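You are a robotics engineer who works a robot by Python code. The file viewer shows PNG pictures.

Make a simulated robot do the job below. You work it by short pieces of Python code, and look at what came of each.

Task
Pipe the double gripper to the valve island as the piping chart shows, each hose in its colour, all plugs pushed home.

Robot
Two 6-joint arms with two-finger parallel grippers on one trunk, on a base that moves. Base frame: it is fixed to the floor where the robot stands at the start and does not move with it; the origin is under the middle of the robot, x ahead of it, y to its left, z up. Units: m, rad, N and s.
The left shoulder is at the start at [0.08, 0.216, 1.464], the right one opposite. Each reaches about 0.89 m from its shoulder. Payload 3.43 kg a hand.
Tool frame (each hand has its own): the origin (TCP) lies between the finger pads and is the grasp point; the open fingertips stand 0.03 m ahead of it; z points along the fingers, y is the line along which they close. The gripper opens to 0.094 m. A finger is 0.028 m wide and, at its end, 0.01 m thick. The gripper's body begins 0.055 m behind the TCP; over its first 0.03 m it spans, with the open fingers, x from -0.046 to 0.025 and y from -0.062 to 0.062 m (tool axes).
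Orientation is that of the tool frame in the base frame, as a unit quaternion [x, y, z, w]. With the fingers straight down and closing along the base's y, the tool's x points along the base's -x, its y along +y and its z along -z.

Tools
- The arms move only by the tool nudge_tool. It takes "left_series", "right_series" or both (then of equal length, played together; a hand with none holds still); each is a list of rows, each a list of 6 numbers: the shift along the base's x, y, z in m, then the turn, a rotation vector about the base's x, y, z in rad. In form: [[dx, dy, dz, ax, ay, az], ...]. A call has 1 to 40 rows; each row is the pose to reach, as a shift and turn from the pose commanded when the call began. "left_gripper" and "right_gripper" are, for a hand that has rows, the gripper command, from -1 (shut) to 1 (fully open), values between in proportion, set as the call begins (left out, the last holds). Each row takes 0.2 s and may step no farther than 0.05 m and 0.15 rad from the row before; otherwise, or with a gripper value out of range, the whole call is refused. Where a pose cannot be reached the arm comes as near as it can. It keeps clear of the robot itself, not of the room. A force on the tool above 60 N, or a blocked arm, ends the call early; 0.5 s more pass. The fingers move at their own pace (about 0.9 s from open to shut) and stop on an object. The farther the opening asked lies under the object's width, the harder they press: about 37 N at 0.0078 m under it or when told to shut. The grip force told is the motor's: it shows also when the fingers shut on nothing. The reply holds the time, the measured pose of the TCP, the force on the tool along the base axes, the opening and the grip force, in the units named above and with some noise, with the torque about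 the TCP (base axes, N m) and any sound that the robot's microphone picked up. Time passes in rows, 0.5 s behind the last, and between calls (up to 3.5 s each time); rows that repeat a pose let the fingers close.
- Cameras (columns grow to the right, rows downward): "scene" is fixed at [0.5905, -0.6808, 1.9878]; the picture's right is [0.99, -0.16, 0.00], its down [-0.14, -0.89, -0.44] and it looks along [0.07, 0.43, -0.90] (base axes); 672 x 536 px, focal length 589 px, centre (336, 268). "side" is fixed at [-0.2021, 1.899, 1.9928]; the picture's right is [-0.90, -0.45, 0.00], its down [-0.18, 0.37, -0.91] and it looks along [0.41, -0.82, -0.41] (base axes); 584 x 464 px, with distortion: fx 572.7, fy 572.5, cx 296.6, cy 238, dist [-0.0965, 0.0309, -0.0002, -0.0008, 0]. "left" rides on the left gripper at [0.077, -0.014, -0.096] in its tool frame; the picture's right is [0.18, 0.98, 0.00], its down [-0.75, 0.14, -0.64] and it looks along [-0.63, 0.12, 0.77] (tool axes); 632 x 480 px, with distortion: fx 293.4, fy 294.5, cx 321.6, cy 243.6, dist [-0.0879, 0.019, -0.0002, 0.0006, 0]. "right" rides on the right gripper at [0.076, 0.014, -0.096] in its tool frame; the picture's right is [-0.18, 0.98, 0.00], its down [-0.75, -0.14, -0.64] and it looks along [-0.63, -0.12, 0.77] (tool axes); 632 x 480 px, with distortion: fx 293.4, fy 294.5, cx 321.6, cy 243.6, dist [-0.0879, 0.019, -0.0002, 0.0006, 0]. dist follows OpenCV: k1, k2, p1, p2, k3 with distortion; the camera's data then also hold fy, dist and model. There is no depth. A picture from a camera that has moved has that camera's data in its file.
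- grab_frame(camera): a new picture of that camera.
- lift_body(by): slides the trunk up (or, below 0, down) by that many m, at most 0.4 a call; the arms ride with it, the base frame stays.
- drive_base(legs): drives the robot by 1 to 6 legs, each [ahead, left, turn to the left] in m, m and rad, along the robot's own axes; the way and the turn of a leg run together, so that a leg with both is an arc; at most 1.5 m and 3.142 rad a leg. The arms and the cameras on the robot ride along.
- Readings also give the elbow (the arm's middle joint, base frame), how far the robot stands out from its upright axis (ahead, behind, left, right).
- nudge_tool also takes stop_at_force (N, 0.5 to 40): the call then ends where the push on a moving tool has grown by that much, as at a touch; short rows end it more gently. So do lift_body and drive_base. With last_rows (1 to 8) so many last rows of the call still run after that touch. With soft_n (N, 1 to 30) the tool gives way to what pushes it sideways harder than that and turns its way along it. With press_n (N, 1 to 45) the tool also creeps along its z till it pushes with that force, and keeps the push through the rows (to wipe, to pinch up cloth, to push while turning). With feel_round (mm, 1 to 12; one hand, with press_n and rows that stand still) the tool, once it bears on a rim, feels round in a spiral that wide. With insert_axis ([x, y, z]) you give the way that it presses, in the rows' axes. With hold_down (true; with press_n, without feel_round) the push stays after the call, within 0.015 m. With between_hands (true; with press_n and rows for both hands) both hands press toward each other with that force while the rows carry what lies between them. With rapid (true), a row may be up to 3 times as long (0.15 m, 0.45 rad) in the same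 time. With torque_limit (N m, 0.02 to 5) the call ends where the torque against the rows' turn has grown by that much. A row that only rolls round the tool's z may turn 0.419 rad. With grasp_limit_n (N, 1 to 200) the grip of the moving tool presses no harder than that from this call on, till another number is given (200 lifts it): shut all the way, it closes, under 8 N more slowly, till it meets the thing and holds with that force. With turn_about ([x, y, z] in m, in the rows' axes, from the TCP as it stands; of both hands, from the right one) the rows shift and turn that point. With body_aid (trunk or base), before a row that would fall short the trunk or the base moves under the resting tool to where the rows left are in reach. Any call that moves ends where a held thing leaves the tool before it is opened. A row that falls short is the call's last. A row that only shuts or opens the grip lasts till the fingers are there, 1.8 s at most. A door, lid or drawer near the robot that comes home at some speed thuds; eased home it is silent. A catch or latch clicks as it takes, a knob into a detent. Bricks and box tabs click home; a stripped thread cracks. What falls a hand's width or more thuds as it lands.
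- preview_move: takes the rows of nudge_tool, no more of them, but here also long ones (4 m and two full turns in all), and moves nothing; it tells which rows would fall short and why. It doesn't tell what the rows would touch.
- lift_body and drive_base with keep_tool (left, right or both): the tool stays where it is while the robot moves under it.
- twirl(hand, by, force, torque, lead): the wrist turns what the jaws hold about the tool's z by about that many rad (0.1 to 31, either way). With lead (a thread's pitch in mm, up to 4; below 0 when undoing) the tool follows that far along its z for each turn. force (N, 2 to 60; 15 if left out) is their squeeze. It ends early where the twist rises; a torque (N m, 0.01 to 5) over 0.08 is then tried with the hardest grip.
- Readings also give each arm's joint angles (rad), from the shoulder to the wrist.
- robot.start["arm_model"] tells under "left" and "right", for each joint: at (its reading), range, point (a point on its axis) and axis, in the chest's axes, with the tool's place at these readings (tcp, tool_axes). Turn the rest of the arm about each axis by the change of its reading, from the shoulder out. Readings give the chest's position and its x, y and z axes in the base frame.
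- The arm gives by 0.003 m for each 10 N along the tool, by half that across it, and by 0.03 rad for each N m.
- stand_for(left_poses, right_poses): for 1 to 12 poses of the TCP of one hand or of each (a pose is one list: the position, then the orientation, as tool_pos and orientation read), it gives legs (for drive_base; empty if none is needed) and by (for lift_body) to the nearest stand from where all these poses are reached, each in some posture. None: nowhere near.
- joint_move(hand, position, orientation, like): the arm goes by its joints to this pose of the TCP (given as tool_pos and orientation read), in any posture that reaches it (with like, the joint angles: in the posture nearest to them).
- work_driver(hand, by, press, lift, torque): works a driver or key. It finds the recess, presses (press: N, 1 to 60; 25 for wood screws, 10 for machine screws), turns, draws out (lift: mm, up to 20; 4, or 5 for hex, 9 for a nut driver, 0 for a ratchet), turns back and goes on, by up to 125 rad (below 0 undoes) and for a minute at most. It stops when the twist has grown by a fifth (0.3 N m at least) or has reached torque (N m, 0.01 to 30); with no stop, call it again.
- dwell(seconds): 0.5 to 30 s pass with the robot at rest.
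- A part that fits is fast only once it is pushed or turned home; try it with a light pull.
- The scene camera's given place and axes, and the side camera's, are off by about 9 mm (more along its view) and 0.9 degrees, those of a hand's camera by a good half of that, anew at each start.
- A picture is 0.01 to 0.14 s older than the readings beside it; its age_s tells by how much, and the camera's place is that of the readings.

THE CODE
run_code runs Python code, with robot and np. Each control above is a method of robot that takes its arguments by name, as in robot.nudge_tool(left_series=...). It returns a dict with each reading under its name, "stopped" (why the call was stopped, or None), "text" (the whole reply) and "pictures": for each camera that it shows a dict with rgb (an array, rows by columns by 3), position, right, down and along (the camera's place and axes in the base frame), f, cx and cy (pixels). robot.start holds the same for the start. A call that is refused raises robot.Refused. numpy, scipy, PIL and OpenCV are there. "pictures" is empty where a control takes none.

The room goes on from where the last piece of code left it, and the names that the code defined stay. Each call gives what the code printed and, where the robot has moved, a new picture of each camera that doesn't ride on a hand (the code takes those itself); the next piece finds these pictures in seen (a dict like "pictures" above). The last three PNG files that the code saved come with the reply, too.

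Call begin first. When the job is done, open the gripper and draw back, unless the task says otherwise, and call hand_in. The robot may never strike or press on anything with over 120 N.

Request:
begin()

```text
The code runs in /workdir/runs/start0.
t: 0.0
left_tool_pos: [0.5881, 0.2621, 0.9985]
left_orientation: [0.001, 1.0, 0.001, 0.0]
left_wrist_force: [0.7, -0.2, 0.7]
left_ft_torque: [-0.02, 0.0, 0.01]
left_width: 0.094
left_grasp_force: 0.1
left_joint angles: [0.091, 0.463, 0.0, 1.379, 0.0, -1.841, -0.091]
left_elbow: [0.2763, 0.234, 1.1538]
right_tool_pos: [0.4144, -0.1999, 0.9991]
right_orientation: [0.001, 1.0, 0.0, 0.002]
right_wrist_force: [-0.5, 0.3, -0.1]
right_ft_torque: [0.03, 0.01, 0.01]
right_width: 0.094
right_grasp_force: 0.2
right_joint angles: [-0.045, -0.014, 0.0, 2.03, 0.0, -2.011, 0.045]
right_elbow: [0.114, -0.2131, 1.1019]
trunk travel left (down, up): [-0.795, 0.045]
robot x, y, heading: [-0.0004, 0.0028, -0.004]
stands out: [0.635, 0.332, 0.324, 0.304]
chest position: [0.0003, -0.0007, 1.4636]
chest axes: [[1.0, 0.0, -0.0002], [0.0, 1.0, 0.0], [0.0002, 0.0, 1.0]]
at 0 s; pictures: scene, side
```

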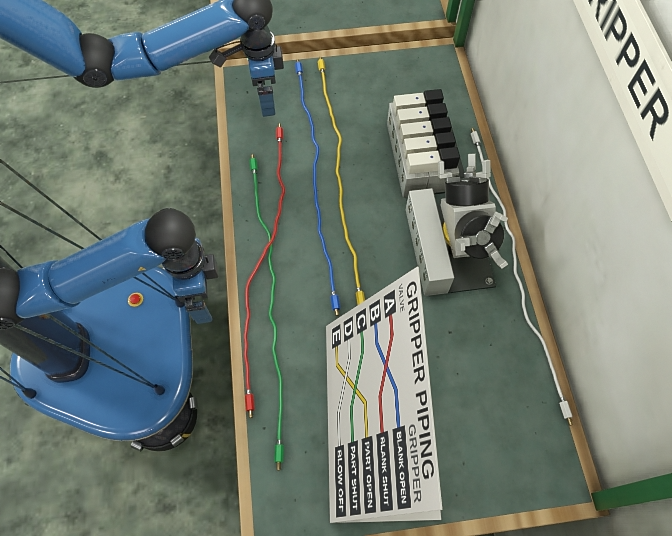

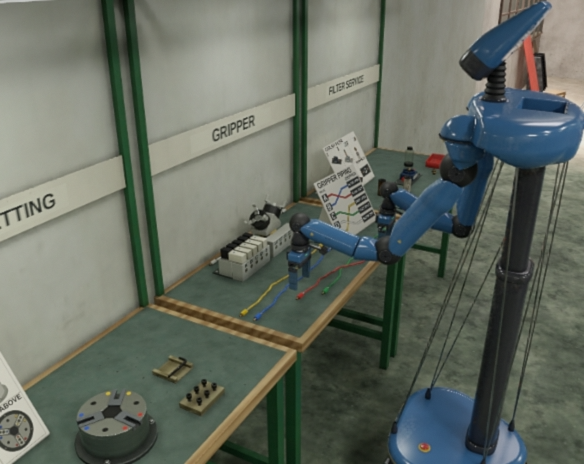

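```python
from PIL import Image
import cv2, json
print(robot.start.keys())
print(robot.start['arm_model'])
def save(p,name,scale=1,box=None):
    im=Image.fromarray(p['rgb'] if isinstance(p,dict) else p)
    if box: im=im.crop(box)
    if scale!=1: im=im.resize((int(im.width*scale),int(im.height*scale)),Image.LANCZOS)
    im.save(name)
r=robot.grab_frame(camera='scene'); print(r.keys()); 
S=r['pictures']['scene']
print({k:v for k,v in S.items() if k!='rgb'})
save(S,'a.png',3,(200,20,620,536))
L=robot.grab_frame(camera='left')['pictures']['left']; save(L,'l.png',1.5)
R=robot.grab_frame(camera='right')['pictures']['right']; save(R,'r.png',1.5)
print({k:v for k,v in L.items() if k!='rgb'})
```

```text
dict_keys(['stopped', 'text', 't', 'left_tool_pos', 'left_orientation', 'left_wrist_force', 'left_ft_torque', 'left_width', 'left_grasp_force', 'left_joint angles', 'left_elbow', 'right_tool_pos', 'right_orientation', 'right_wrist_force', 'right_ft_torque', 'right_width', 'right_grasp_force', 'right_joint angles', 'right_elbow', 'trunk travel left (down, up)', 'robot x, y, heading', 'stands out', 'chest position', 'chest axes', 'pictures', 'arm_model'])
{'left': {'at': [0.09128, 0.46286, 0.0, 1.37846, 0.0, -1.84115, -0.09093], 'range': [[-1.8675, 1.8675], [-1.15192, 2.16421], [0.0, 0.0], [0.03491, 2.56563], [-2.86234, 2.86234], [-2.00713, 2.00713], [-3.00197, 3.00197]], 'point': [[0.0797, 0.2156, 0.1021], [0.0797, 0.2156, 0.0002], [0.128, 0.22, -0.0971], [0.2739, 0.2334, -0.3075], [0.3812, 0.2432, -0.316], [0.5885, 0.2622, -0.2583], [0.5885, 0.2622, -0.3283]], 'axis': [[-0.0002, 0.0, 1.0], [0.0912, -0.9958, 0.0], [0.0, 0.0, 0.0], [0.0912, -0.9958, 0.0], [-0.9596, -0.0878, -0.2674], [0.0912, -0.9958, 0.0], [-0.0003, 0.0, 1.0]], 'slides': [False, False, False, False, False, False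, False], 'tcp': [0.5885, 0.2622, -0.4633], 'tool_axes': [[-1.0, -0.0003, -0.0003], [-0.0003, 1.0, 0.0], [0.0003, 0.0, -1.0]]}, 'right': {'at': [-0.04538, -0.01466, 0.0, 2.02929, 0.0, -2.00992, 0.0452], 'range': [[-1.8675, 1.8675], [-1.15192, 2.16421], [0.0, 0.0], [0.03491, 2.56563], [-2.86234, 2.86234], [-2.00713, 2.00713], [-3.00197, 3.00197]], 'point': [[0.0797, -0.2157, 0.1021], [0.0797, -0.2156, 0.0002], [0.0781, -0.2157, -0.1085], [0.1114, -0.2142, -0.3627], [0.2189, -0.2093, -0.3525], [0.4137, -0.2005, -0.2597], [0.4141, -0.2005, -0.3297]], 'axis': [[0.0002, 0.0, -1.0], [0.0453, -0.999, 0.0], [0.0, 0.0, 0.0], [0.0453, -0.999, 0.0], [0.9021, 0.0409, 0.4296], [0.0453, -0.999, 0.0], [0.0048, 0.0002, -1.0]], 'slides': [False, False, False, False, False, False, False], 'tcp': [0.4147, -0.2005, -0.4647], 'tool_axes': [[-1.0, 0.0, -0.0048], [0.0, 1.0, 0.0002], [0.0048, 0.0002, -1.0]]}}
dict_keys(['stopped', 'text', 'taken', 'pictures'])
{'position': array([ 0.5905, -0.6808,  1.9878]), 'right': array([ 0.9876, -0.1567,  0.    ]), 'down': array([-0.141 , -0.8883, -0.437 ]), 'along': array([ 0.0685,  0.4316, -0.8995]), 'f': 589.3, 'cx': 336.0, 'cy': 268.0, 'age_s': 0.02}
{'position': array([0.5125, 0.2464, 1.0963]), 'right': array([-1.84e-01,  9.83e-01, -3.00e-04]), 'down': array([0.7529, 0.1411, 0.6428]), 'along': array([ 0.6319,  0.118 , -0.766 ]), 'f': 293.4, 'cx': 321.6, 'cy': 243.6, 'fy': 294.5, 'dist': array([-0.0879,  0.019 , -0.0002,  0.0006,  0.    ]), 'model': 'radial', 'age_s': 0.02}
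at 0 s; pictures: a.png, l.png, r.png
```

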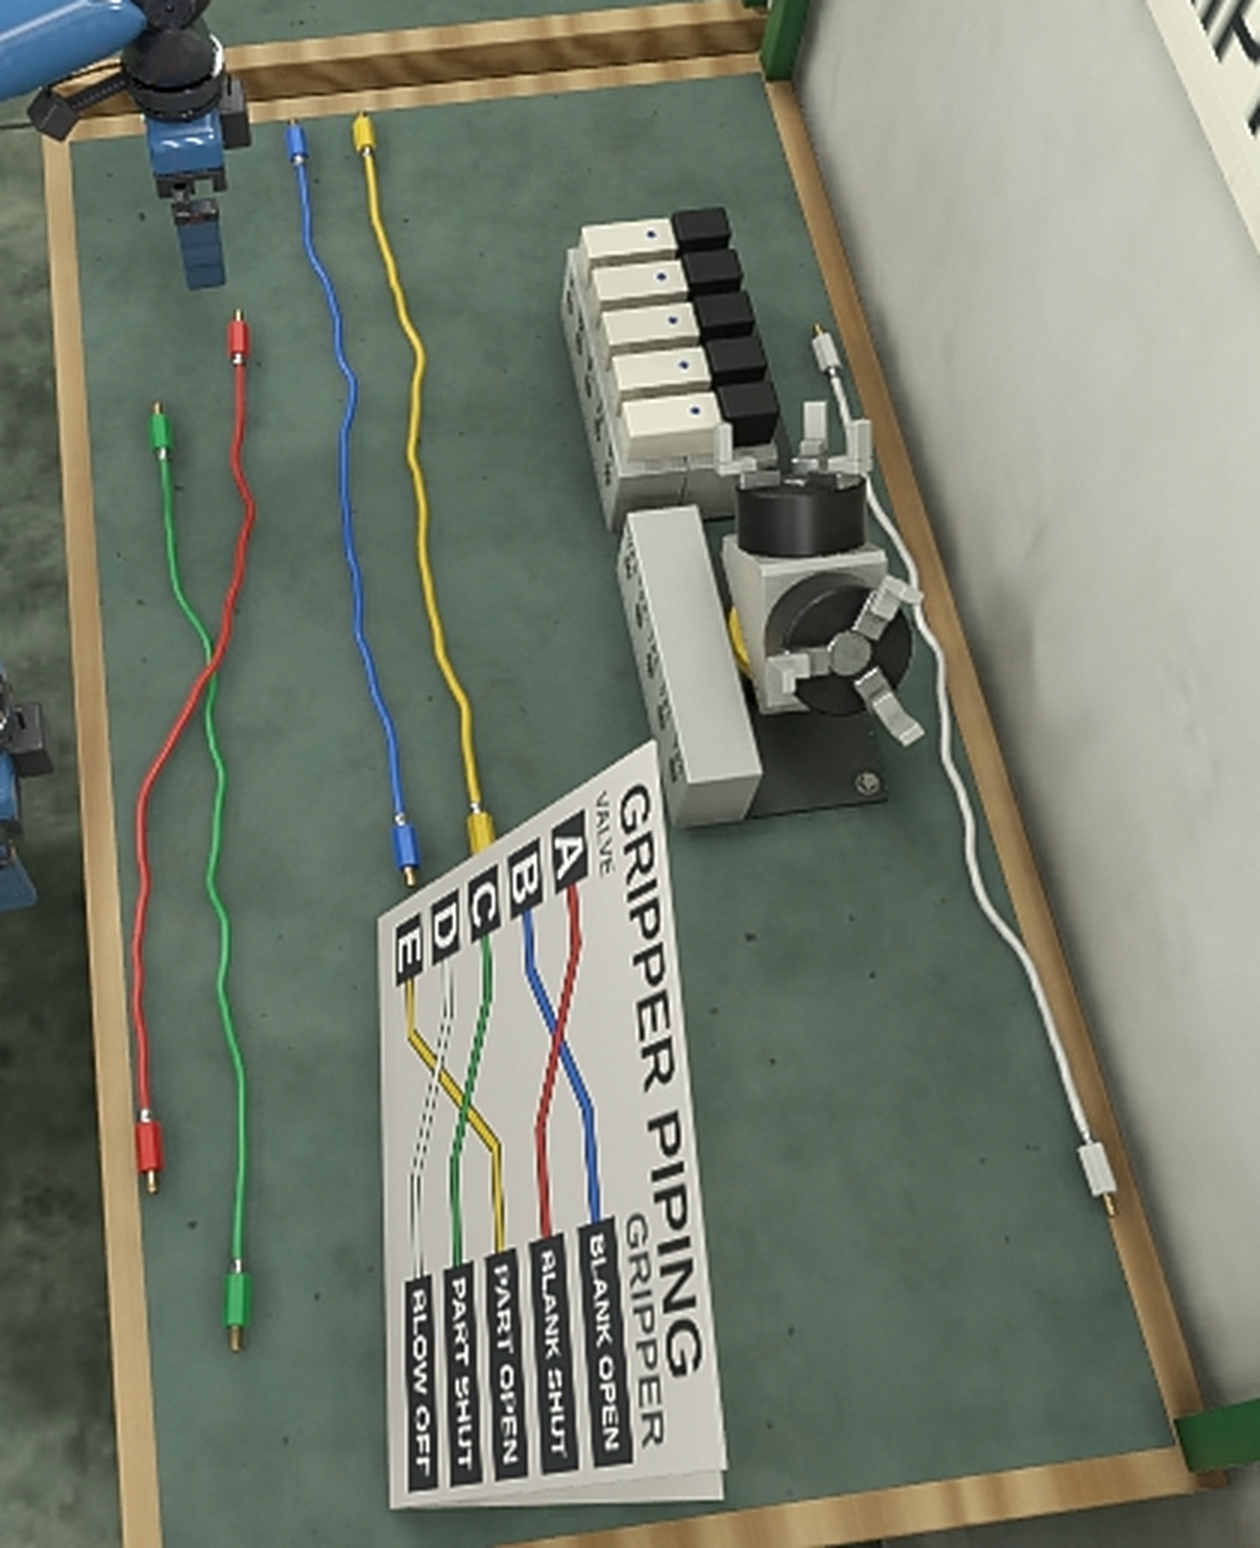

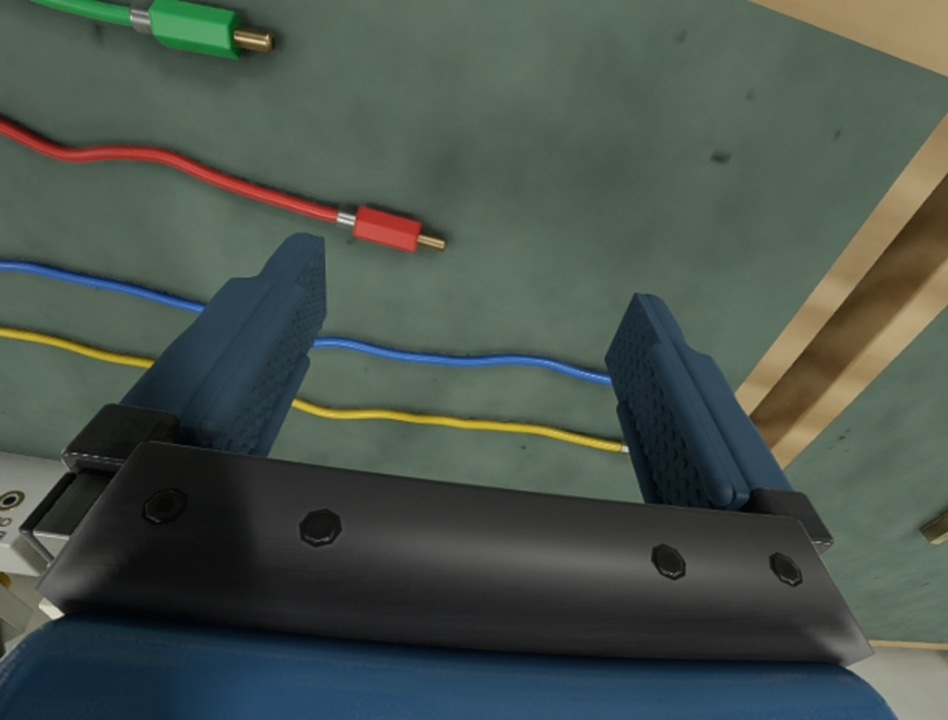

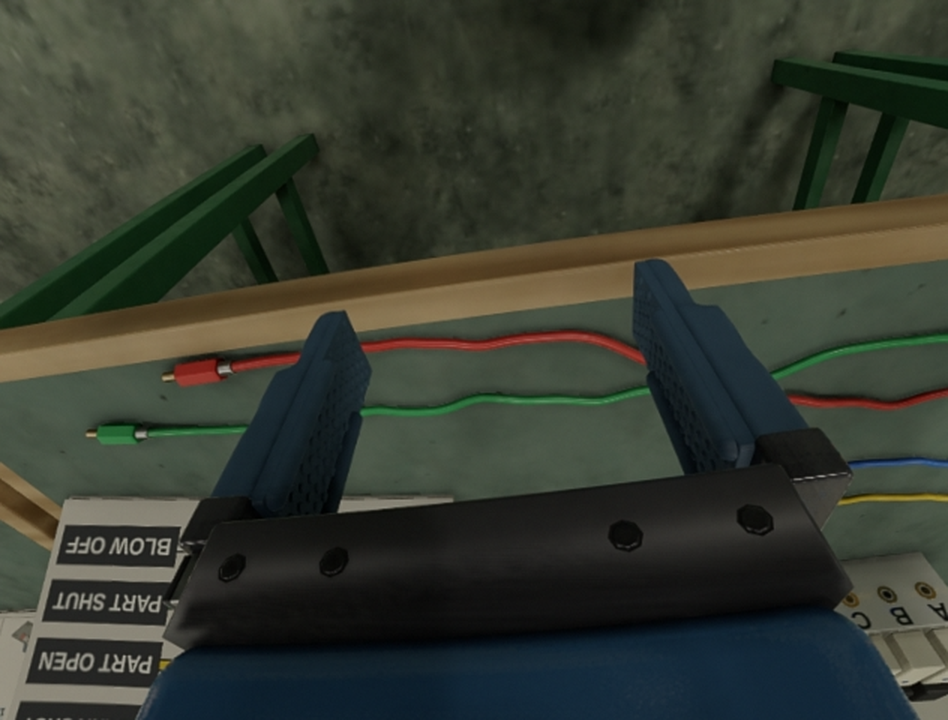

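```python
from scipy.spatial.transform import Rotation as Rot
np.set_printoptions(precision=4,suppress=True,linewidth=150)
def Kd(p):
    K=np.array([[p['f'],0,p['cx']],[0,p.get('fy',p['f']),p['cy']],[0,0,1.]])
    d=np.array(p.get('dist',np.zeros(5)),float)
    return K,d
def camR(p):
    M=np.array([p['right'],p['down'],p['along']],float).T
    U,_,V=np.linalg.svd(M); return U@V
def ray(p,uv):
    K,d=Kd(p)
    n=cv2.undistortPointsIter(np.array([[uv]],float),K,d,None,None,(3,50,1e-9))[0,0]
    v=camR(p)@np.array([n[0],n[1],1.]); return np.array(p['position'],float),v/np.linalg.norm(v)
def proj(p,X):
    K,d=Kd(p); X=np.atleast_2d(np.array(X,float))
    Xc=(X-np.array(p['position']))@camR(p)
    return cv2.projectPoints(Xc,np.zeros(3),np.zeros(3),K,d)[0][:,0]
def onz(p,uv,z):
    o,v=ray(p,uv); return o+v*(z-o[2])/v[2]
def onx(p,uv,x):
    o,v=ray(p,uv); return o+v*(x-o[0])/v[0]
def tri(obs):
    A=np.zeros((3,3));b=np.zeros(3);rs=[]
    for p,uv in obs:
        o,v=ray(p,uv);M=np.eye(3)-np.outer(v,v);A+=M;b+=M@o;rs.append((o,M))
    X=np.linalg.solve(A,b)
    return X,[round(float(np.linalg.norm(M@(X-o))),4) for o,M in rs]
sc=lambda u,v:(200+u/3,20+v/3)
print('red far tip',tri([(S,sc(238,312)),(L,(444/1.5,244/1.5))]))
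print('green far tip',tri([(S,sc(157,403)),(L,(273/1.5,43/1.5))]))
print('red near tip',tri([(S,sc(152,1192)),(R,(163/1.5,378/1.5))]))
print('green near tip',tri([(S,sc(236,1350)),(R,(86/1.5,434/1.5))]))
SD=robot.grab_frame(camera='side')['pictures']['side']
save(SD,'sd.png',4,(180,110,440,340))
```

```text
red far tip (array([0.605 , 0.2429, 0.8885]), [0.0043, 0.0043])
green far tip (array([0.533 , 0.1646, 0.8862]), [0.0027, 0.0027])
red near tip (array([ 0.4757, -0.4284,  0.8887]), [0.006, 0.006])
green near tip (array([ 0.5155, -0.5293,  0.8891]), [0.0051, 0.0051])
at 0 s; pictures: sd.png
```

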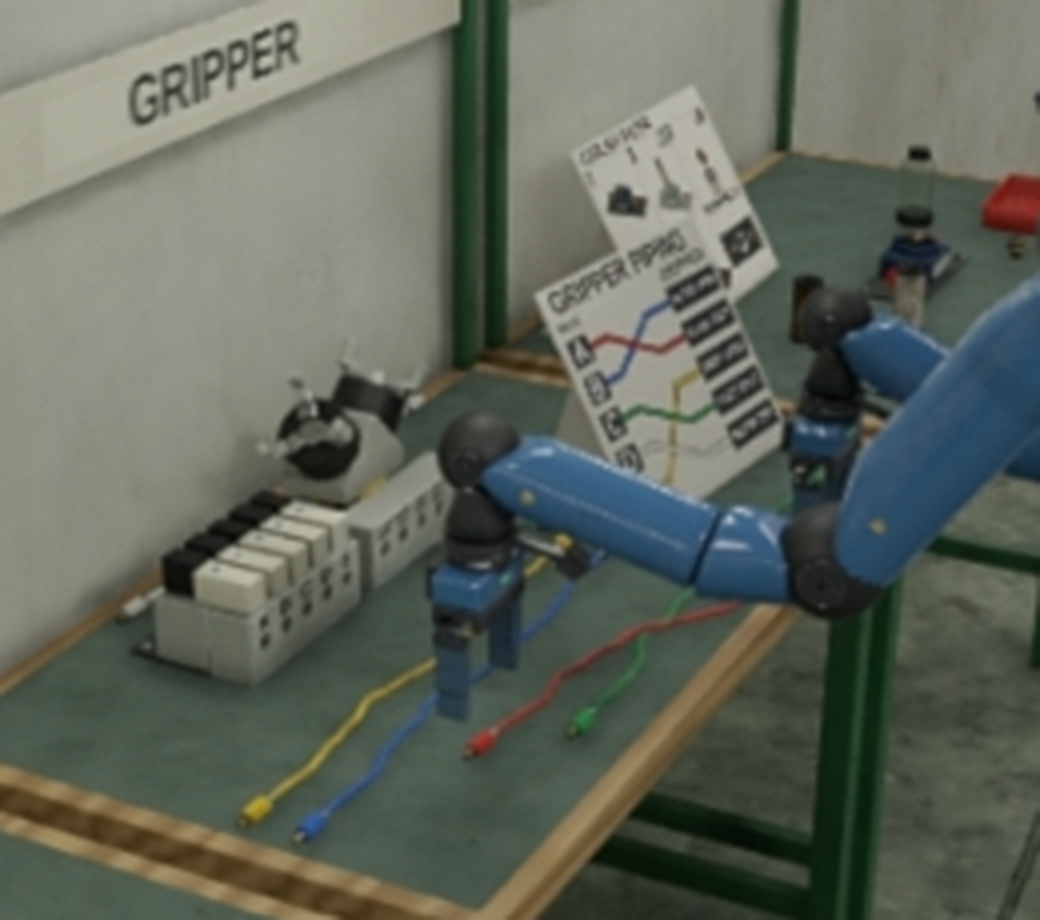

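```python
pts=dict(blue_l=(296,140),blue_r=(404,845),yel_l=(364,132),yel_r=(481,830),white_l=(825,350),white_r=(1097,1168),red_l=(238,338),red_r=(148,1145),gr_l=(160,428),gr_r=(237,1297),
 isl_fl=(560,300),isl_fr=(612,530),man_fl=(617,570),man_fr=(680,825),chart_fl=(378,918),chart_fr=(390,1507),chart_br=(722,1497),tab_fl=(42,140),tab_bl=(790,70),tab_br=(1225,1480),tab_fr=(125,1540),plate=(887,800))
for k,v in pts.items(): print(k,onz(S,sc(*v),0.885))
state={}
def upd(r):
    global last
    last=r
    for h in('left','right'):
        if h+'_tool_pos' in r:
            state[h]=(np.array(r[h+'_tool_pos']),Rot.from_quat(r[h+'_orientation']))
    return r
upd(robot.start)
DOWN=Rot.from_quat([0,1,0,0])
def ori(yaw=0,pitch=0,roll=0):
    # roll about tool z first, pitch>0 tilts fingers forward(+x), then yaw about base z (deg)
    return Rot.from_euler('z',yaw,degrees=True)*Rot.from_euler('y',-pitch,degrees=True)*Rot.from_euler('z',roll,degrees=True)*DOWN
def prev(h,p,R_):
    p0,R0=state[h]
    row=list(np.array(p)-p0)+list((R_*R0.inv()).as_rotvec())
    return robot.preview_move(**{h+'_series':[[float(x) for x in row]]})['text']
print(prev('left',[0.66,0.15,1.02],ori(0,45)))
print(prev('left',[0.70,0.15,1.0],ori(0,60)))
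print(prev('right',[0.68,-0.1,1.02],ori(0,45)))
```

```text
blue_l [0.67   0.4145 0.885 ]
blue_r [ 0.6599 -0.226   0.885 ]
yel_l [0.7272 0.4144 0.885 ]
yel_r [ 0.7132 -0.2234  0.885 ]
white_l [1.0482 0.134  0.885 ]
white_r [ 1.0513 -0.5079  0.885 ]
red_l [0.5986 0.2172 0.885 ]
red_r [ 0.4704 -0.4012  0.885 ]
gr_l [0.5303 0.1414 0.885 ]
gr_r [ 0.5148 -0.5011  0.885 ]
isl_fl [0.8542 0.2147 0.885 ]
isl_fr [ 0.8504 -0.002   0.885 ]
man_fl [ 0.8469 -0.0363  0.885 ]
man_fr [ 0.8471 -0.2409  0.885 ]
chart_fl [ 0.6348 -0.275   0.885 ]
chart_fr [ 0.5881 -0.6303  0.885 ]
chart_br [ 0.7773 -0.655   0.885 ]
tab_fl [0.4614 0.4476 0.885 ]
tab_bl [1.0956 0.4273 0.885 ]
tab_br [ 1.0659 -0.6917  0.885 ]
tab_fr [ 0.4365 -0.6237  0.885 ]
plate [ 0.9909 -0.2449  0.885 ]
every row is in reach
every row is in reach
every row is in reach
at 0 s; pictures: scene, side
```

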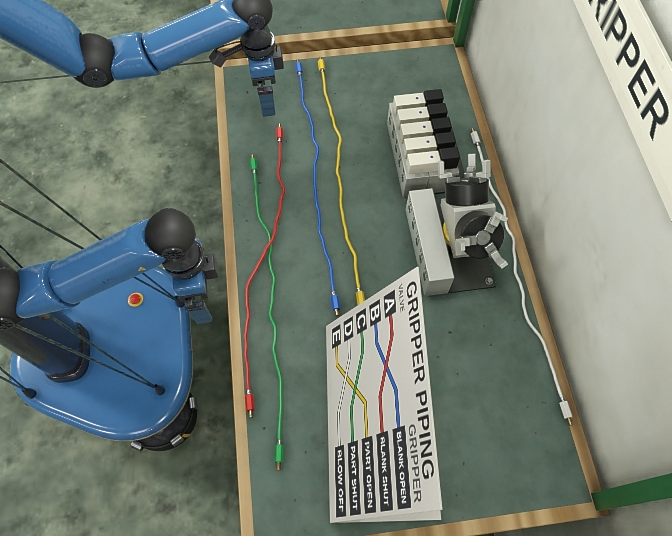

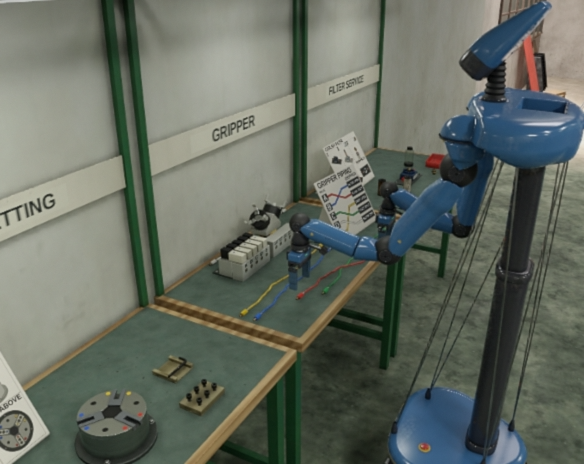

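```python
from scipy.spatial.transform import Slerp
def brief(r,h):
    p,R_=state[h]
    e=(R_*DOWN.inv()).as_euler('ZYX',degrees=True)
    print(h,'pos',p,'ypr',np.round(e*[1,-1,1],1),'F',r.get(h+'_wrist_force'),'w',r.get(h+'_width'),'gf',r.get(h+'_grasp_force'),'stop:',r['stopped'])
    known=('t:','left_','right_','trunk','robot x','stands','chest')
    ex=[l for l in r['text'].split('\n') if l and not l.startswith(known)]
    if ex: print('   ',ex)
def mkrows(h,wps,step=0.03,astep=0.12,hold=0):
    p0,R0=state[h]; rows=[]; pc,Rc=p0,R0
    for p,R_ in wps:
        p=pc if p is None else np.array(p,float); R_=Rc if R_ is None else R_
        rv=(R_*Rc.inv()).as_rotvec()
        n=max(1,int(np.ceil(max(np.linalg.norm(p-pc)/step,np.linalg.norm(rv)/astep))))
        for i in range(1,n+1):
            pi=pc+(p-pc)*i/n; Ri=Rot.from_rotvec(rv*i/n)*Rc
            rows.append([float(x) for x in list(pi-p0)+list((Ri*R0.inv()).as_rotvec())])
        pc,Rc=p,R_
    rows+= [rows[-1]]*hold
    return rows
def path(h,wps,g=None,step=0.03,astep=0.12,hold=0,quiet=False,check=True,**kw):
    rows=mkrows(h,wps,step,astep,hold)
    assert len(rows)<=40,len(rows)
    if check:
        t=robot.preview_move(**{h+'_series':rows})['text']
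        if 'every row is in reach' not in t: raise RuntimeError(t)
    a={h+'_series':rows}
    if g is not None: a[h+'_gripper']=g
    r=upd(robot.nudge_tool(**a,**kw))
    if not quiet or r['stopped']: brief(r,h)
    return r
def go(h,p=None,R_=None,**kw): return path(h,[(p,R_)],**kw)
def rel(h,d,**kw):
    d=np.array(d,float); step=kw.pop('step',0.03); hold=kw.pop('hold',0); g=kw.pop('g',None); quiet=kw.pop('quiet',False)
    n=max(1,int(np.ceil(np.linalg.norm(d)/step)))
    rows=[[float(x) for x in d*i/n]+[0,0,0] for i in range(1,n+1)]; rows+=[rows[-1]]*hold
    a={h+'_series':rows}
    if g is not None: a[h+'_gripper']=g
    r=upd(robot.nudge_tool(**a,**kw))
    if not quiet or r['stopped']: brief(r,h)
    return r
def wcmd(w): return float(np.clip(w/0.094*2-1,-1,1))
def grip(h,w,n=1,**kw):
    r=upd(robot.nudge_tool(**{h+'_series':[[0]*6]*n,h+'_gripper':wcmd(w)},**kw)); brief(r,h); return r
P={}
def shot(cam,key=None):
    p=robot.grab_frame(camera=cam)['pictures'][cam]
    if cam in state: p['tcp']=state[cam]
    if key: P[key]=p
    return p
def show(p,name,scale=1.5,box=None,flip=False,grid=None,marks=None,gain=1):
    from PIL import ImageDraw
    a=p['rgb']
    if gain!=1: a=np.clip(a.astype(float)*gain,0,255).astype(np.uint8)
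    im=Image.fromarray(a); box=box or (0,0,im.width,im.height); box=tuple(int(b) for b in box)
    im=im.crop(box); im=im.resize((int(im.width*scale),int(im.height*scale)),Image.BICUBIC)
    if flip: im=im.rotate(180)
    def T(u,v):
        x,y=(u+.5-box[0])*scale,(v+.5-box[1])*scale
        return (im.width-x,im.height-y) if flip else (x,y)
    d=ImageDraw.Draw(im)
    if grid:
        for u in range(-(-box[0]//grid)*grid,box[2],grid):
            x,_=T(u,0); d.line([(x,0),(x,8)],fill=(255,255,0)); d.text((x+2,8),str(u),fill=(255,255,0))
        for v in range(-(-box[1]//grid)*grid,box[3],grid):
            _,y=T(0,v); d.line([(0,y),(8,y)],fill=(255,255,0)); d.text((10,y-5),str(v),fill=(255,255,0))
    if marks is not None:
        for u,v in marks:
            x,y=T(u,v); d.line([(x-5,y),(x+5,y)],fill=(255,0,255)); d.line([(x,y-5),(x,y+5)],fill=(255,0,255))
    im.save(name)
go('left',[0.72,0.12,0.99],ori(0,45))
show(shot('left','L1'),'l.png',2,flip=True,grid=50)
```

```text
left pos [0.7202 0.1202 0.9932] ypr [ 0.2 44.8 -0.2] F [-0.6, 0.3, 0.0] w 0.094 gf 0.0 stop: None
    ["left joints allow a turn about the tool's z of: [3.142, -2.618]"]
at 2 s; pictures: scene, side, l.png
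```

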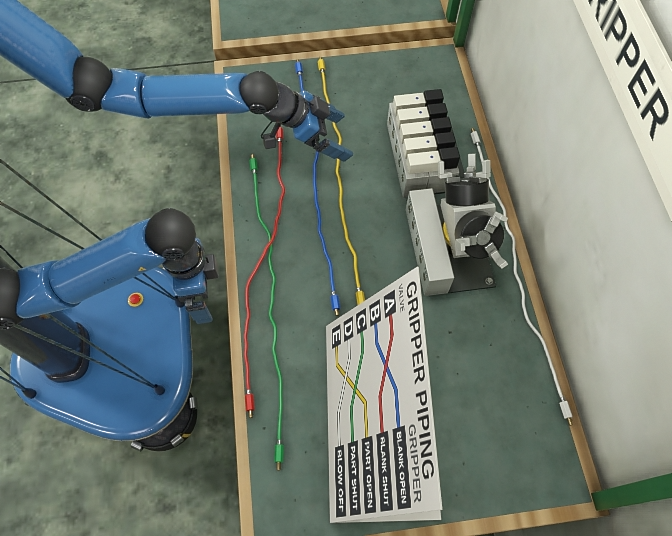

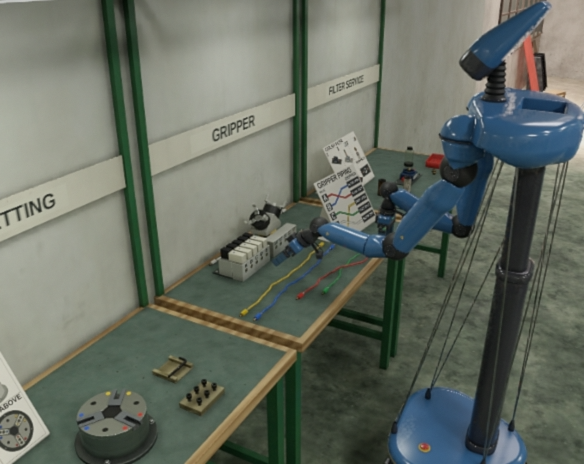

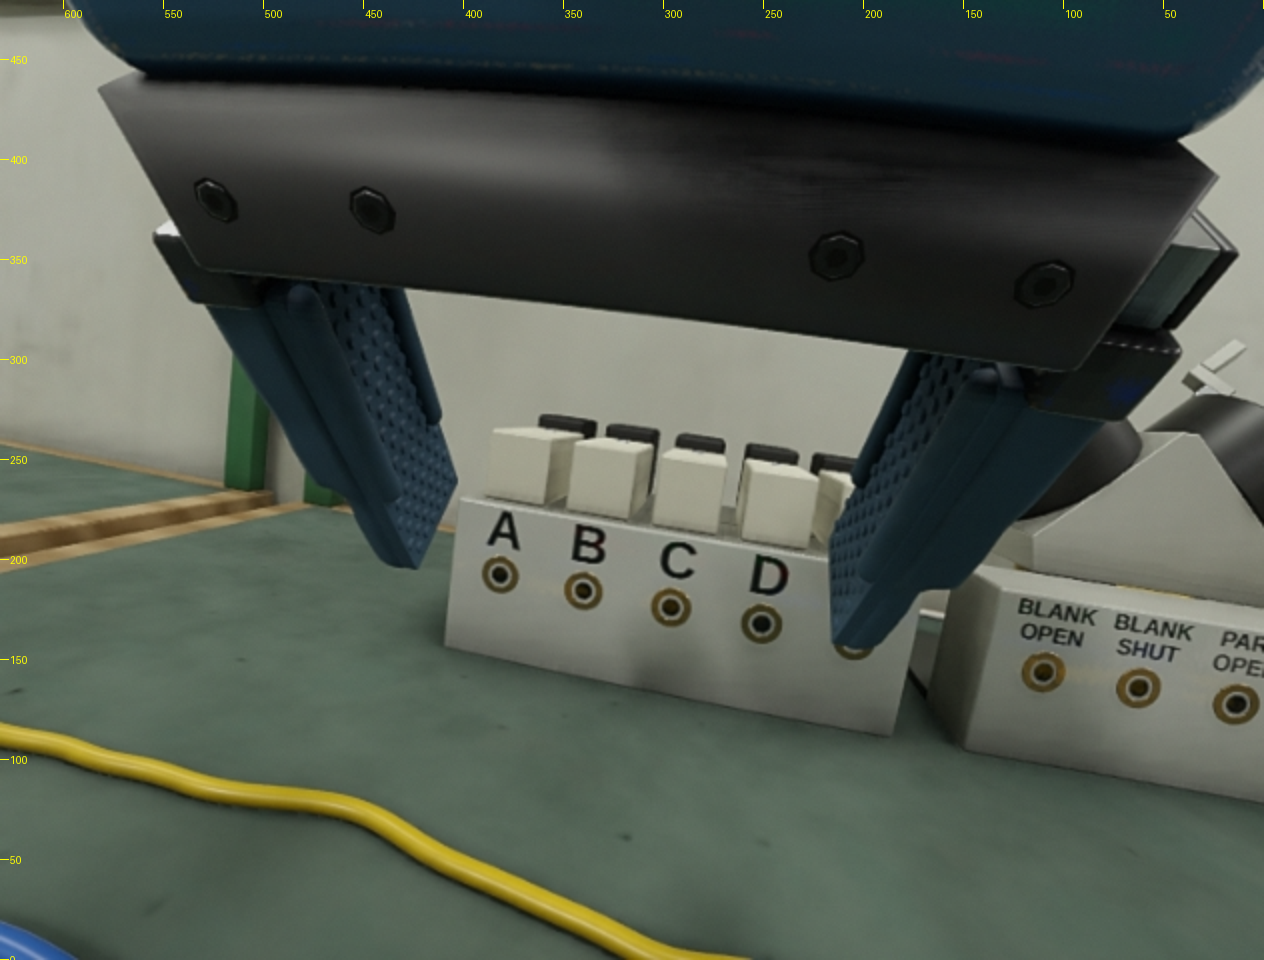

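```python
go('left',[0.78,0.12,0.97],ori(0,40),hold=2); shot('left','L2')
go('left',[0.78,0.0,0.97],ori(0,40),hold=2); shot('left','L3')
go('left',[0.78,-0.11,0.97],ori(-5,40),hold=2); shot('left','L4')
for k in('L2','L3','L4'): show(P[k],k+'.png',1.6,flip=True,grid=50)
```

```text
left pos [0.778  0.1199 0.9666] ypr [ 0.  40.3  0.2] F [0.4, -0.4, 0.2] w 0.094 gf 0.1 stop: None
    ["left joints allow a turn about the tool's z of: [3.142, -2.618]"]
Traceback (most recent call last):
  File "code5", line 3, in <module>
    go('left',[0.78,0.0,0.97],ori(0,40),hold=2); shot('left','L3')
    ~~^^^^^^^^^^^^^^^^^^^^^^^^^^^^^^^^^^^^^^^^^
  File "code4", line 33, in go
    def go(h,p=None,R_=None,**kw): return path(h,[(p,R_)],**kw)
                                          ~~~~^^^^^^^^^^^^^^^^^
  File "code4", line 27, in path
    if 'every row is in reach' not in t: raise RuntimeError(t)
                                         ^^^^^^^^^^^^^^^^^^^^^
RuntimeError: left hand would fall short: row 4, 5, 6 (row 4: the arm is stretched; short by 0.028 m and 0.0 rad; the last pose is in reach with the trunk moved by -0.05 m; with body_aid the robot looks for a place from which the rows are in reach)
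at 3 s; pictures: scene, side
```

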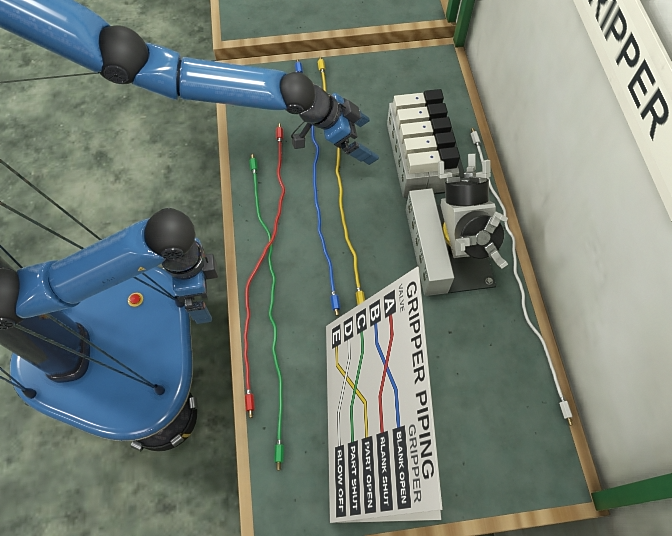

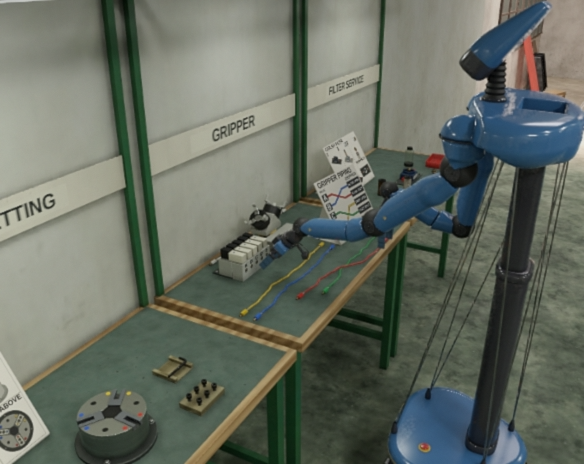

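```python
SD=shot('side'); S=shot('scene')
show(SD,'a.png',3,(250,150,584,464),grid=20); show(S,'b.png',3.5,(0,130,270,480),grid=20); show(P['L2'],'L2.png',2,flip=True,grid=50)
print(SD['position'])
```

```text
[-0.2021  1.899   1.9928]
at 3 s; pictures: a.png, b.png, L2.png
```

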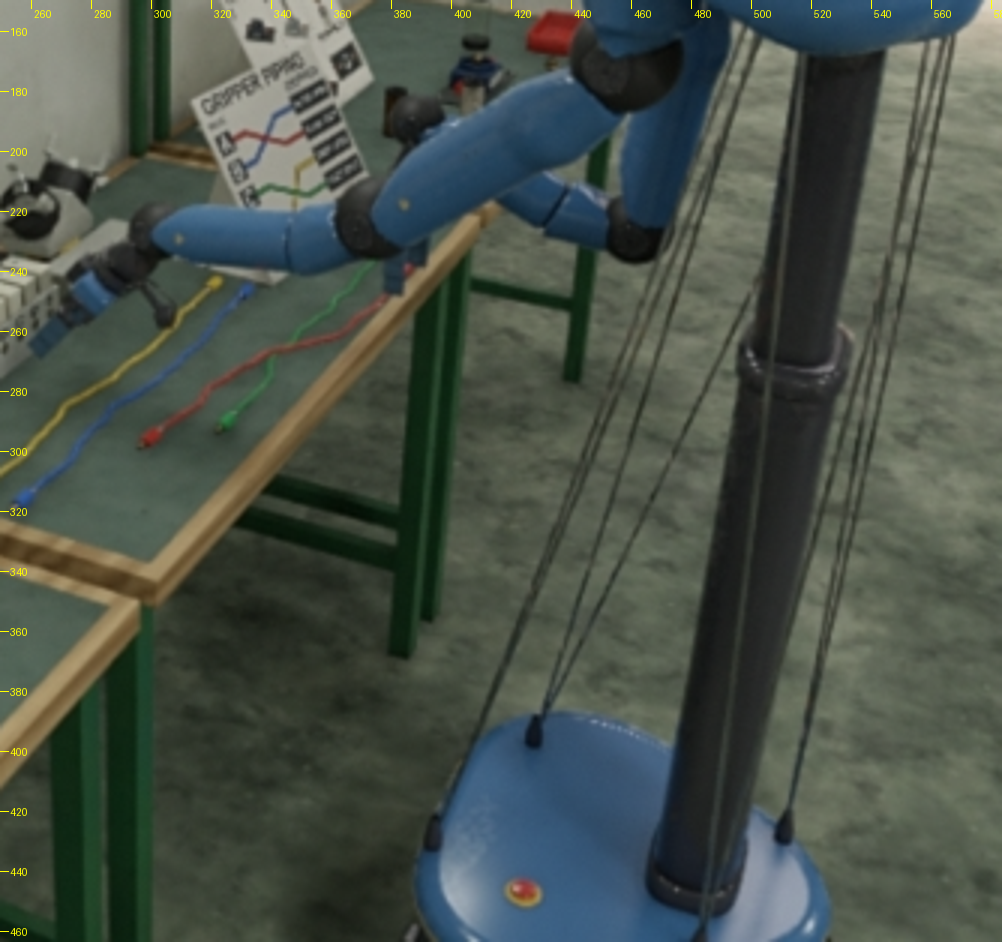

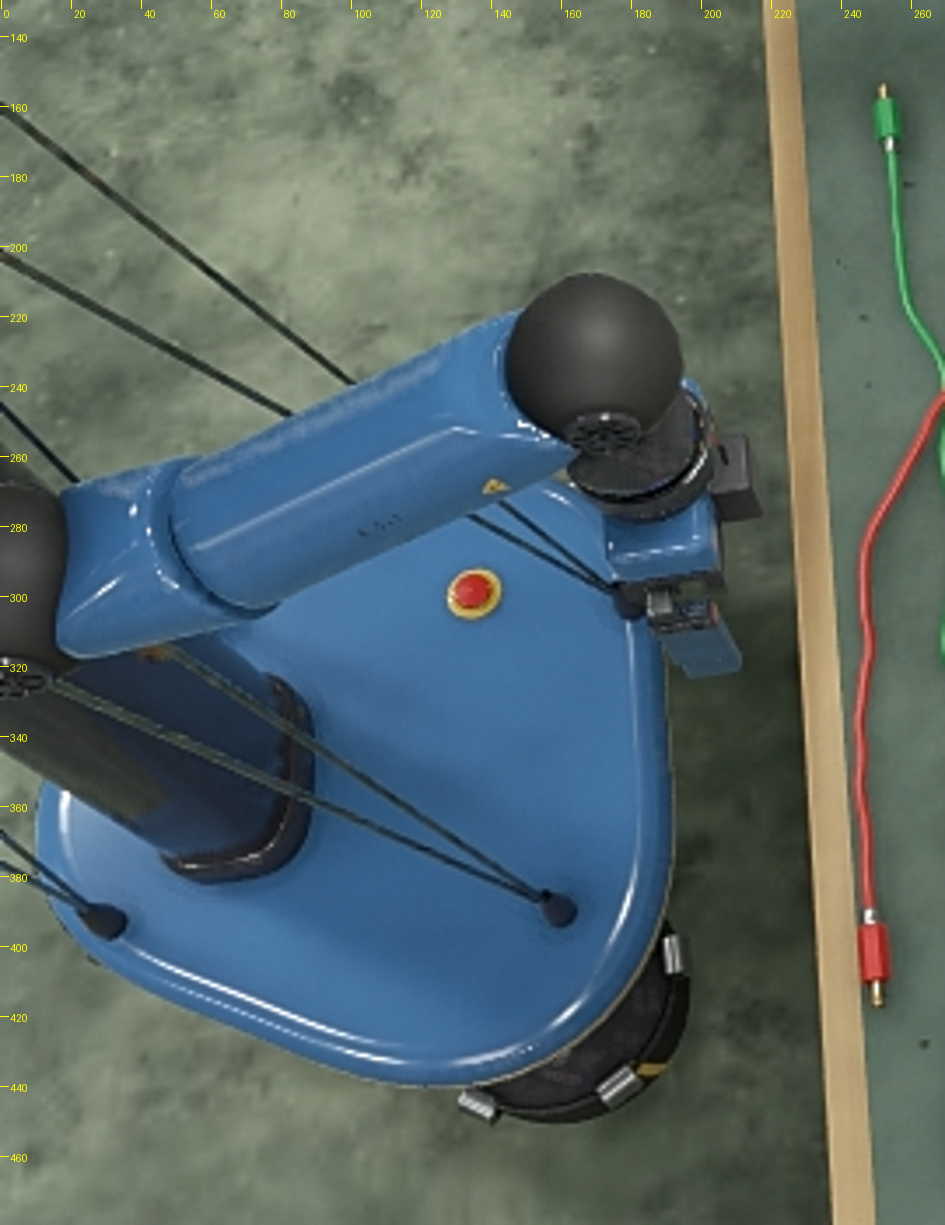

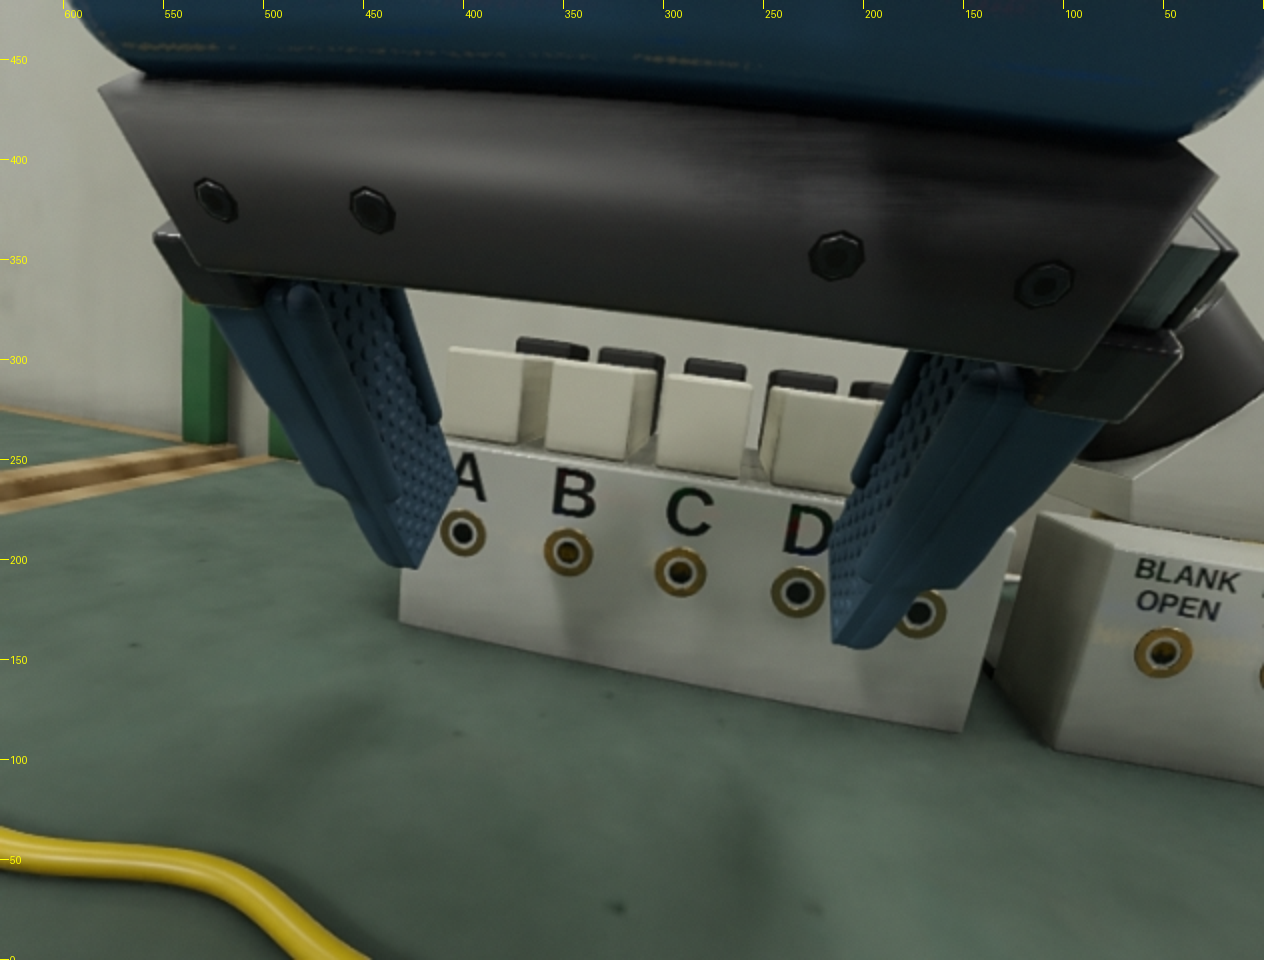

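```python
print('estop',tri([(S,(135,299)),(SD,(424,447))]))
print('stay FR',tri([(S,(159,389)),(SD,(427.5,393))]))
print('stay FL',tri([(S,(180,300)),(SD,(394,427))]))
print('stay BR',tri([(S,(29,393)),(SD,(511,425))]))
print('chart top left',tri([(S,sc(655,740)),(SD,(313.5,182.5))]))
print('chart bottom left',tri([(S,sc(378,918)),(SD,(343,243))]))
def l2(x,y,s=2): return (631.5-x/s,479.5-y/s)
for n,a,b in [('A',(500,574),(463,533)),('B',(583,590),(568,552)),('C',(671,607),(680,572)),('D',(762,623),(798,593)),('BO',(1043,671),(1163,652)),('isl BL',(445,646),(400,620)),('isl BR',(891,736),(962,731))]:
    print(n,tri([(P['L1'],l2(*a)),(P['L2'],l2(*b))]))
AM=robot.start['arm_model']
def fk(h,q):
    m=AM[h]; T=np.eye(4); pts=[]
    for i in range(7):
        pt=np.array(m['point'][i]); pts.append((T@np.r_[pt,1])[:3])
        ax=np.array(m['axis'][i])
        if np.linalg.norm(ax)<.5: continue
        Rm=Rot.from_rotvec(ax/np.linalg.norm(ax)*(q[i]-m['at'][i])).as_matrix()
        A=np.eye(4);A[:3,:3]=Rm;A[:3,3]=pt-Rm@pt; T=T@A
    return (T@np.r_[m['tcp'],1])[:3],Rot.from_matrix(T[:3,:3]@np.array(m['tool_axes']).T),np.array(pts)
p,R_,pts_=fk('left',last['left_joint angles']); print(p+last['chest position'],state['left'][0],(R_*state['left'][1].inv()).as_rotvec())
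from scipy.optimize import least_squares
def ik(h,p,R_,chest=None,q0=None,head=0):
    chest=np.array(last['chest position'] if chest is None else chest); m=AM[h]
    H=Rot.from_euler('z',head)
    idx=[0,1,3,4,5,6]; lo=np.array(m['range'])[idx,0]; hi=np.array(m['range'])[idx,1]
    q0=np.array(m['at'] if q0 is None else q0)
    def f(x):
        q=np.zeros(7);q[idx]=x; a,b,_=fk(h,q)
        return np.r_[H.apply(a)+chest-p,0.2*(H*b*R_.inv()).as_rotvec()]
    s=least_squares(f,np.clip(q0[idx],lo+1e-4,hi-1e-4),bounds=(lo,hi))
    q=np.zeros(7);q[idx]=s.x
    return q,np.linalg.norm(s.fun),H.apply(fk(h,q)[2])+chest
```

```text
estop (array([0.0947, 0.1272, 0.2929]), [0.0111, 0.0111])
stay FR (array([ 0.1662, -0.178 ,  0.3173]), [0.01, 0.01])
stay FL (array([0.2359, 0.0923, 0.3134]), [0.0096, 0.0096])
stay BR (array([-0.2049, -0.1311,  0.3128]), [0.0076, 0.0076])
chart top left (array([ 0.7938, -0.2986,  1.1681]), [0.015, 0.015])
chart bottom left (array([ 0.6424, -0.2825,  0.9144]), [0.0093, 0.0093])
A (array([0.846 , 0.1812, 0.9291]), [0.0003, 0.0003])
B (array([0.8327, 0.1408, 0.9327]), [0.0002, 0.0002])
C (array([0.8305, 0.1044, 0.9327]), [0.0007, 0.0007])
D (array([0.8683, 0.061 , 0.9193]), [0.0007, 0.0007])
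BO (array([ 0.8558, -0.0622,  0.9213]), [0.0005, 0.0005])
isl BL (array([0.8513, 0.2062, 0.8886]), [0.0003, 0.0003])
isl BR (array([ 0.8584, -0.0038,  0.8799]), [0.0003, 0.0003])
[0.7791 0.1196 0.9677] [0.778  0.1199 0.9666] [-0.0011 -0.0019 -0.0008]
at 3 s; pictures: none, as the robot has not moved
```

```python
go('left',[0.60,0.22,1.02],ori(0,25))
go('right',[0.50,-0.40,1.08],ori(-10,50),hold=2)
show(shot('right','Rchart'),'r.png',2,flip=True,gain=1.4)
```

```text
left pos [0.6031 0.2204 1.0213] ypr [ 0.1 24.8 -0.5] F [0.8, 0.1, -0.3] w 0.094 gf 0.1 stop: None
    ["left joints allow a turn about the tool's z of: [2.967, -2.967]"]
right pos [ 0.5018 -0.4025  1.0777] ypr [-9.8 50.  -0.3] F [-0.1, 0.2, 0.1] w 0.094 gf 0.0 stop: None
    ["right joints allow a turn about the tool's z of: [3.316, -2.618]"]
at 8 s; pictures: scene, side, r.png
```

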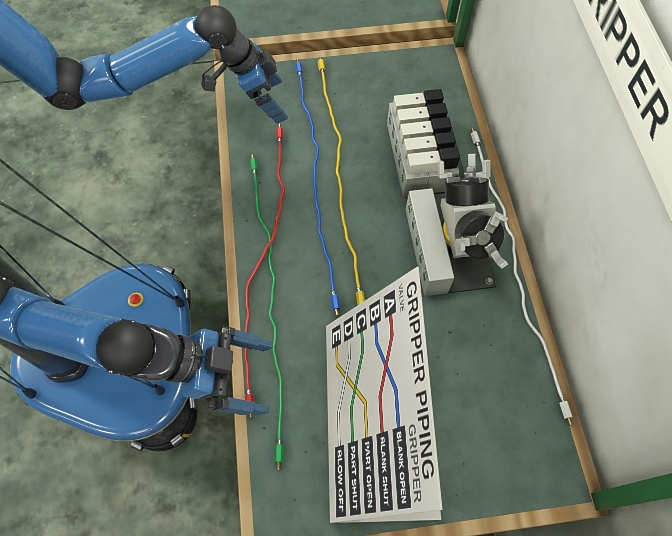

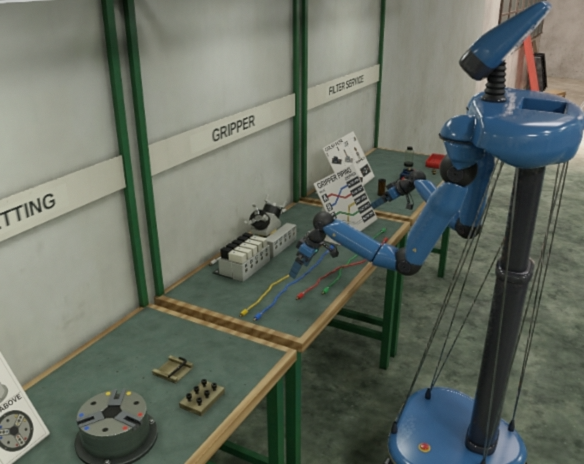

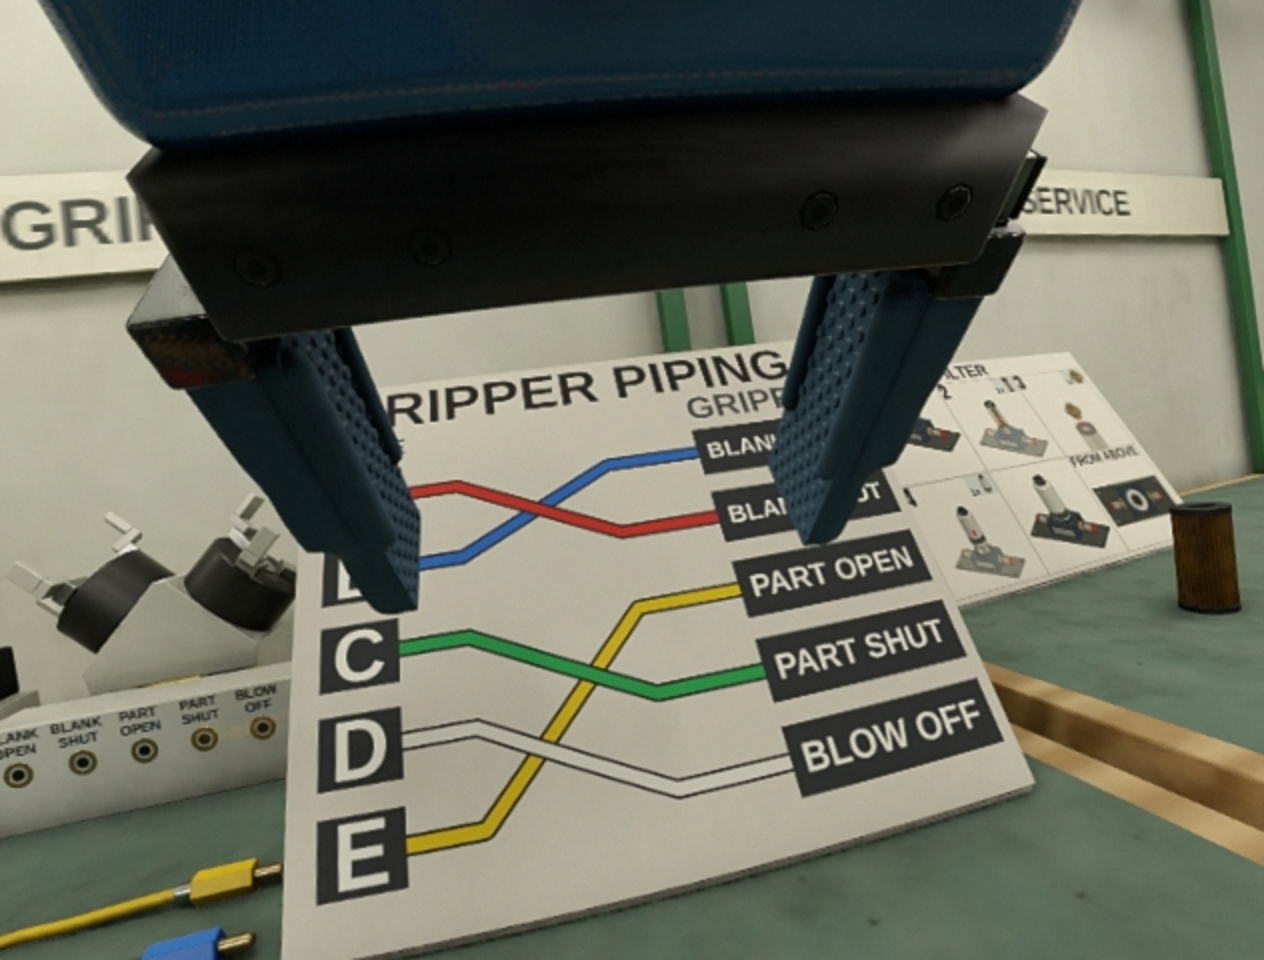

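```python
go('right',[0.44,-0.18,1.08],ori(0,35))
go('left',[0.52,0.22,1.08],ori(0,35))
r=upd(robot.drive_base(legs=[[0.18,0,0]])); print(r['text'])
```

```text
right pos [ 0.4398 -0.1797  1.0816] ypr [ 0.  35.  -0.1] F [0.5, 0.1, -0.3] w 0.094 gf 0.0 stop: None
    ["right joints allow a turn about the tool's z of: [2.793, -3.142]"]
left pos [0.5189 0.2181 1.0816] ypr [-0.4 35.2  0.4] F [0.8, 0.0, -0.2] w 0.094 gf 0.1 stop: None
    ["left joints allow a turn about the tool's z of: [2.967, -2.967]"]
t: 13.2
left_tool_pos: [0.6969, 0.2184, 1.0815]
left_orientation: [0.001, 0.953, 0.002, 0.302]
left_wrist_force: [-0.4, -0.5, -0.3]
left_ft_torque: [0.02, -0.01, -0.01]
left_width: 0.094
left_grasp_force: 0.1
left_joint angles: [0.007, 0.0, 0.0, 2.164, 0.002, -1.552, -0.009]
left_elbow: [0.2973, 0.2139, 1.1004]
right_tool_pos: [0.6167, -0.1796, 1.0813]
right_orientation: [0.0, 0.954, 0.0, 0.301]
right_wrist_force: [-0.3, 0.3, 0.4]
right_ft_torque: [0.01, 0.0, 0.0]
right_width: 0.094
right_grasp_force: 0.0
right_joint angles: [-0.147, -0.209, 0.0, 2.377, -0.084, -1.562, 0.12]
right_elbow: [0.2211, -0.2228, 1.1]
trunk travel left (down, up): [-0.795, 0.045]
robot x, y, heading: [0.1761, -0.002, -0.0]
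stands out: [0.547, 0.338, 0.305, 0.304]
chest position: [0.1775, 0.0002, 1.464]
chest axes: [[1.0, 0.0, 0.0013], [0.0, 1.0, 0.0], [-0.0013, 0.0, 1.0]]
at 13 s; pictures: scene, side
```

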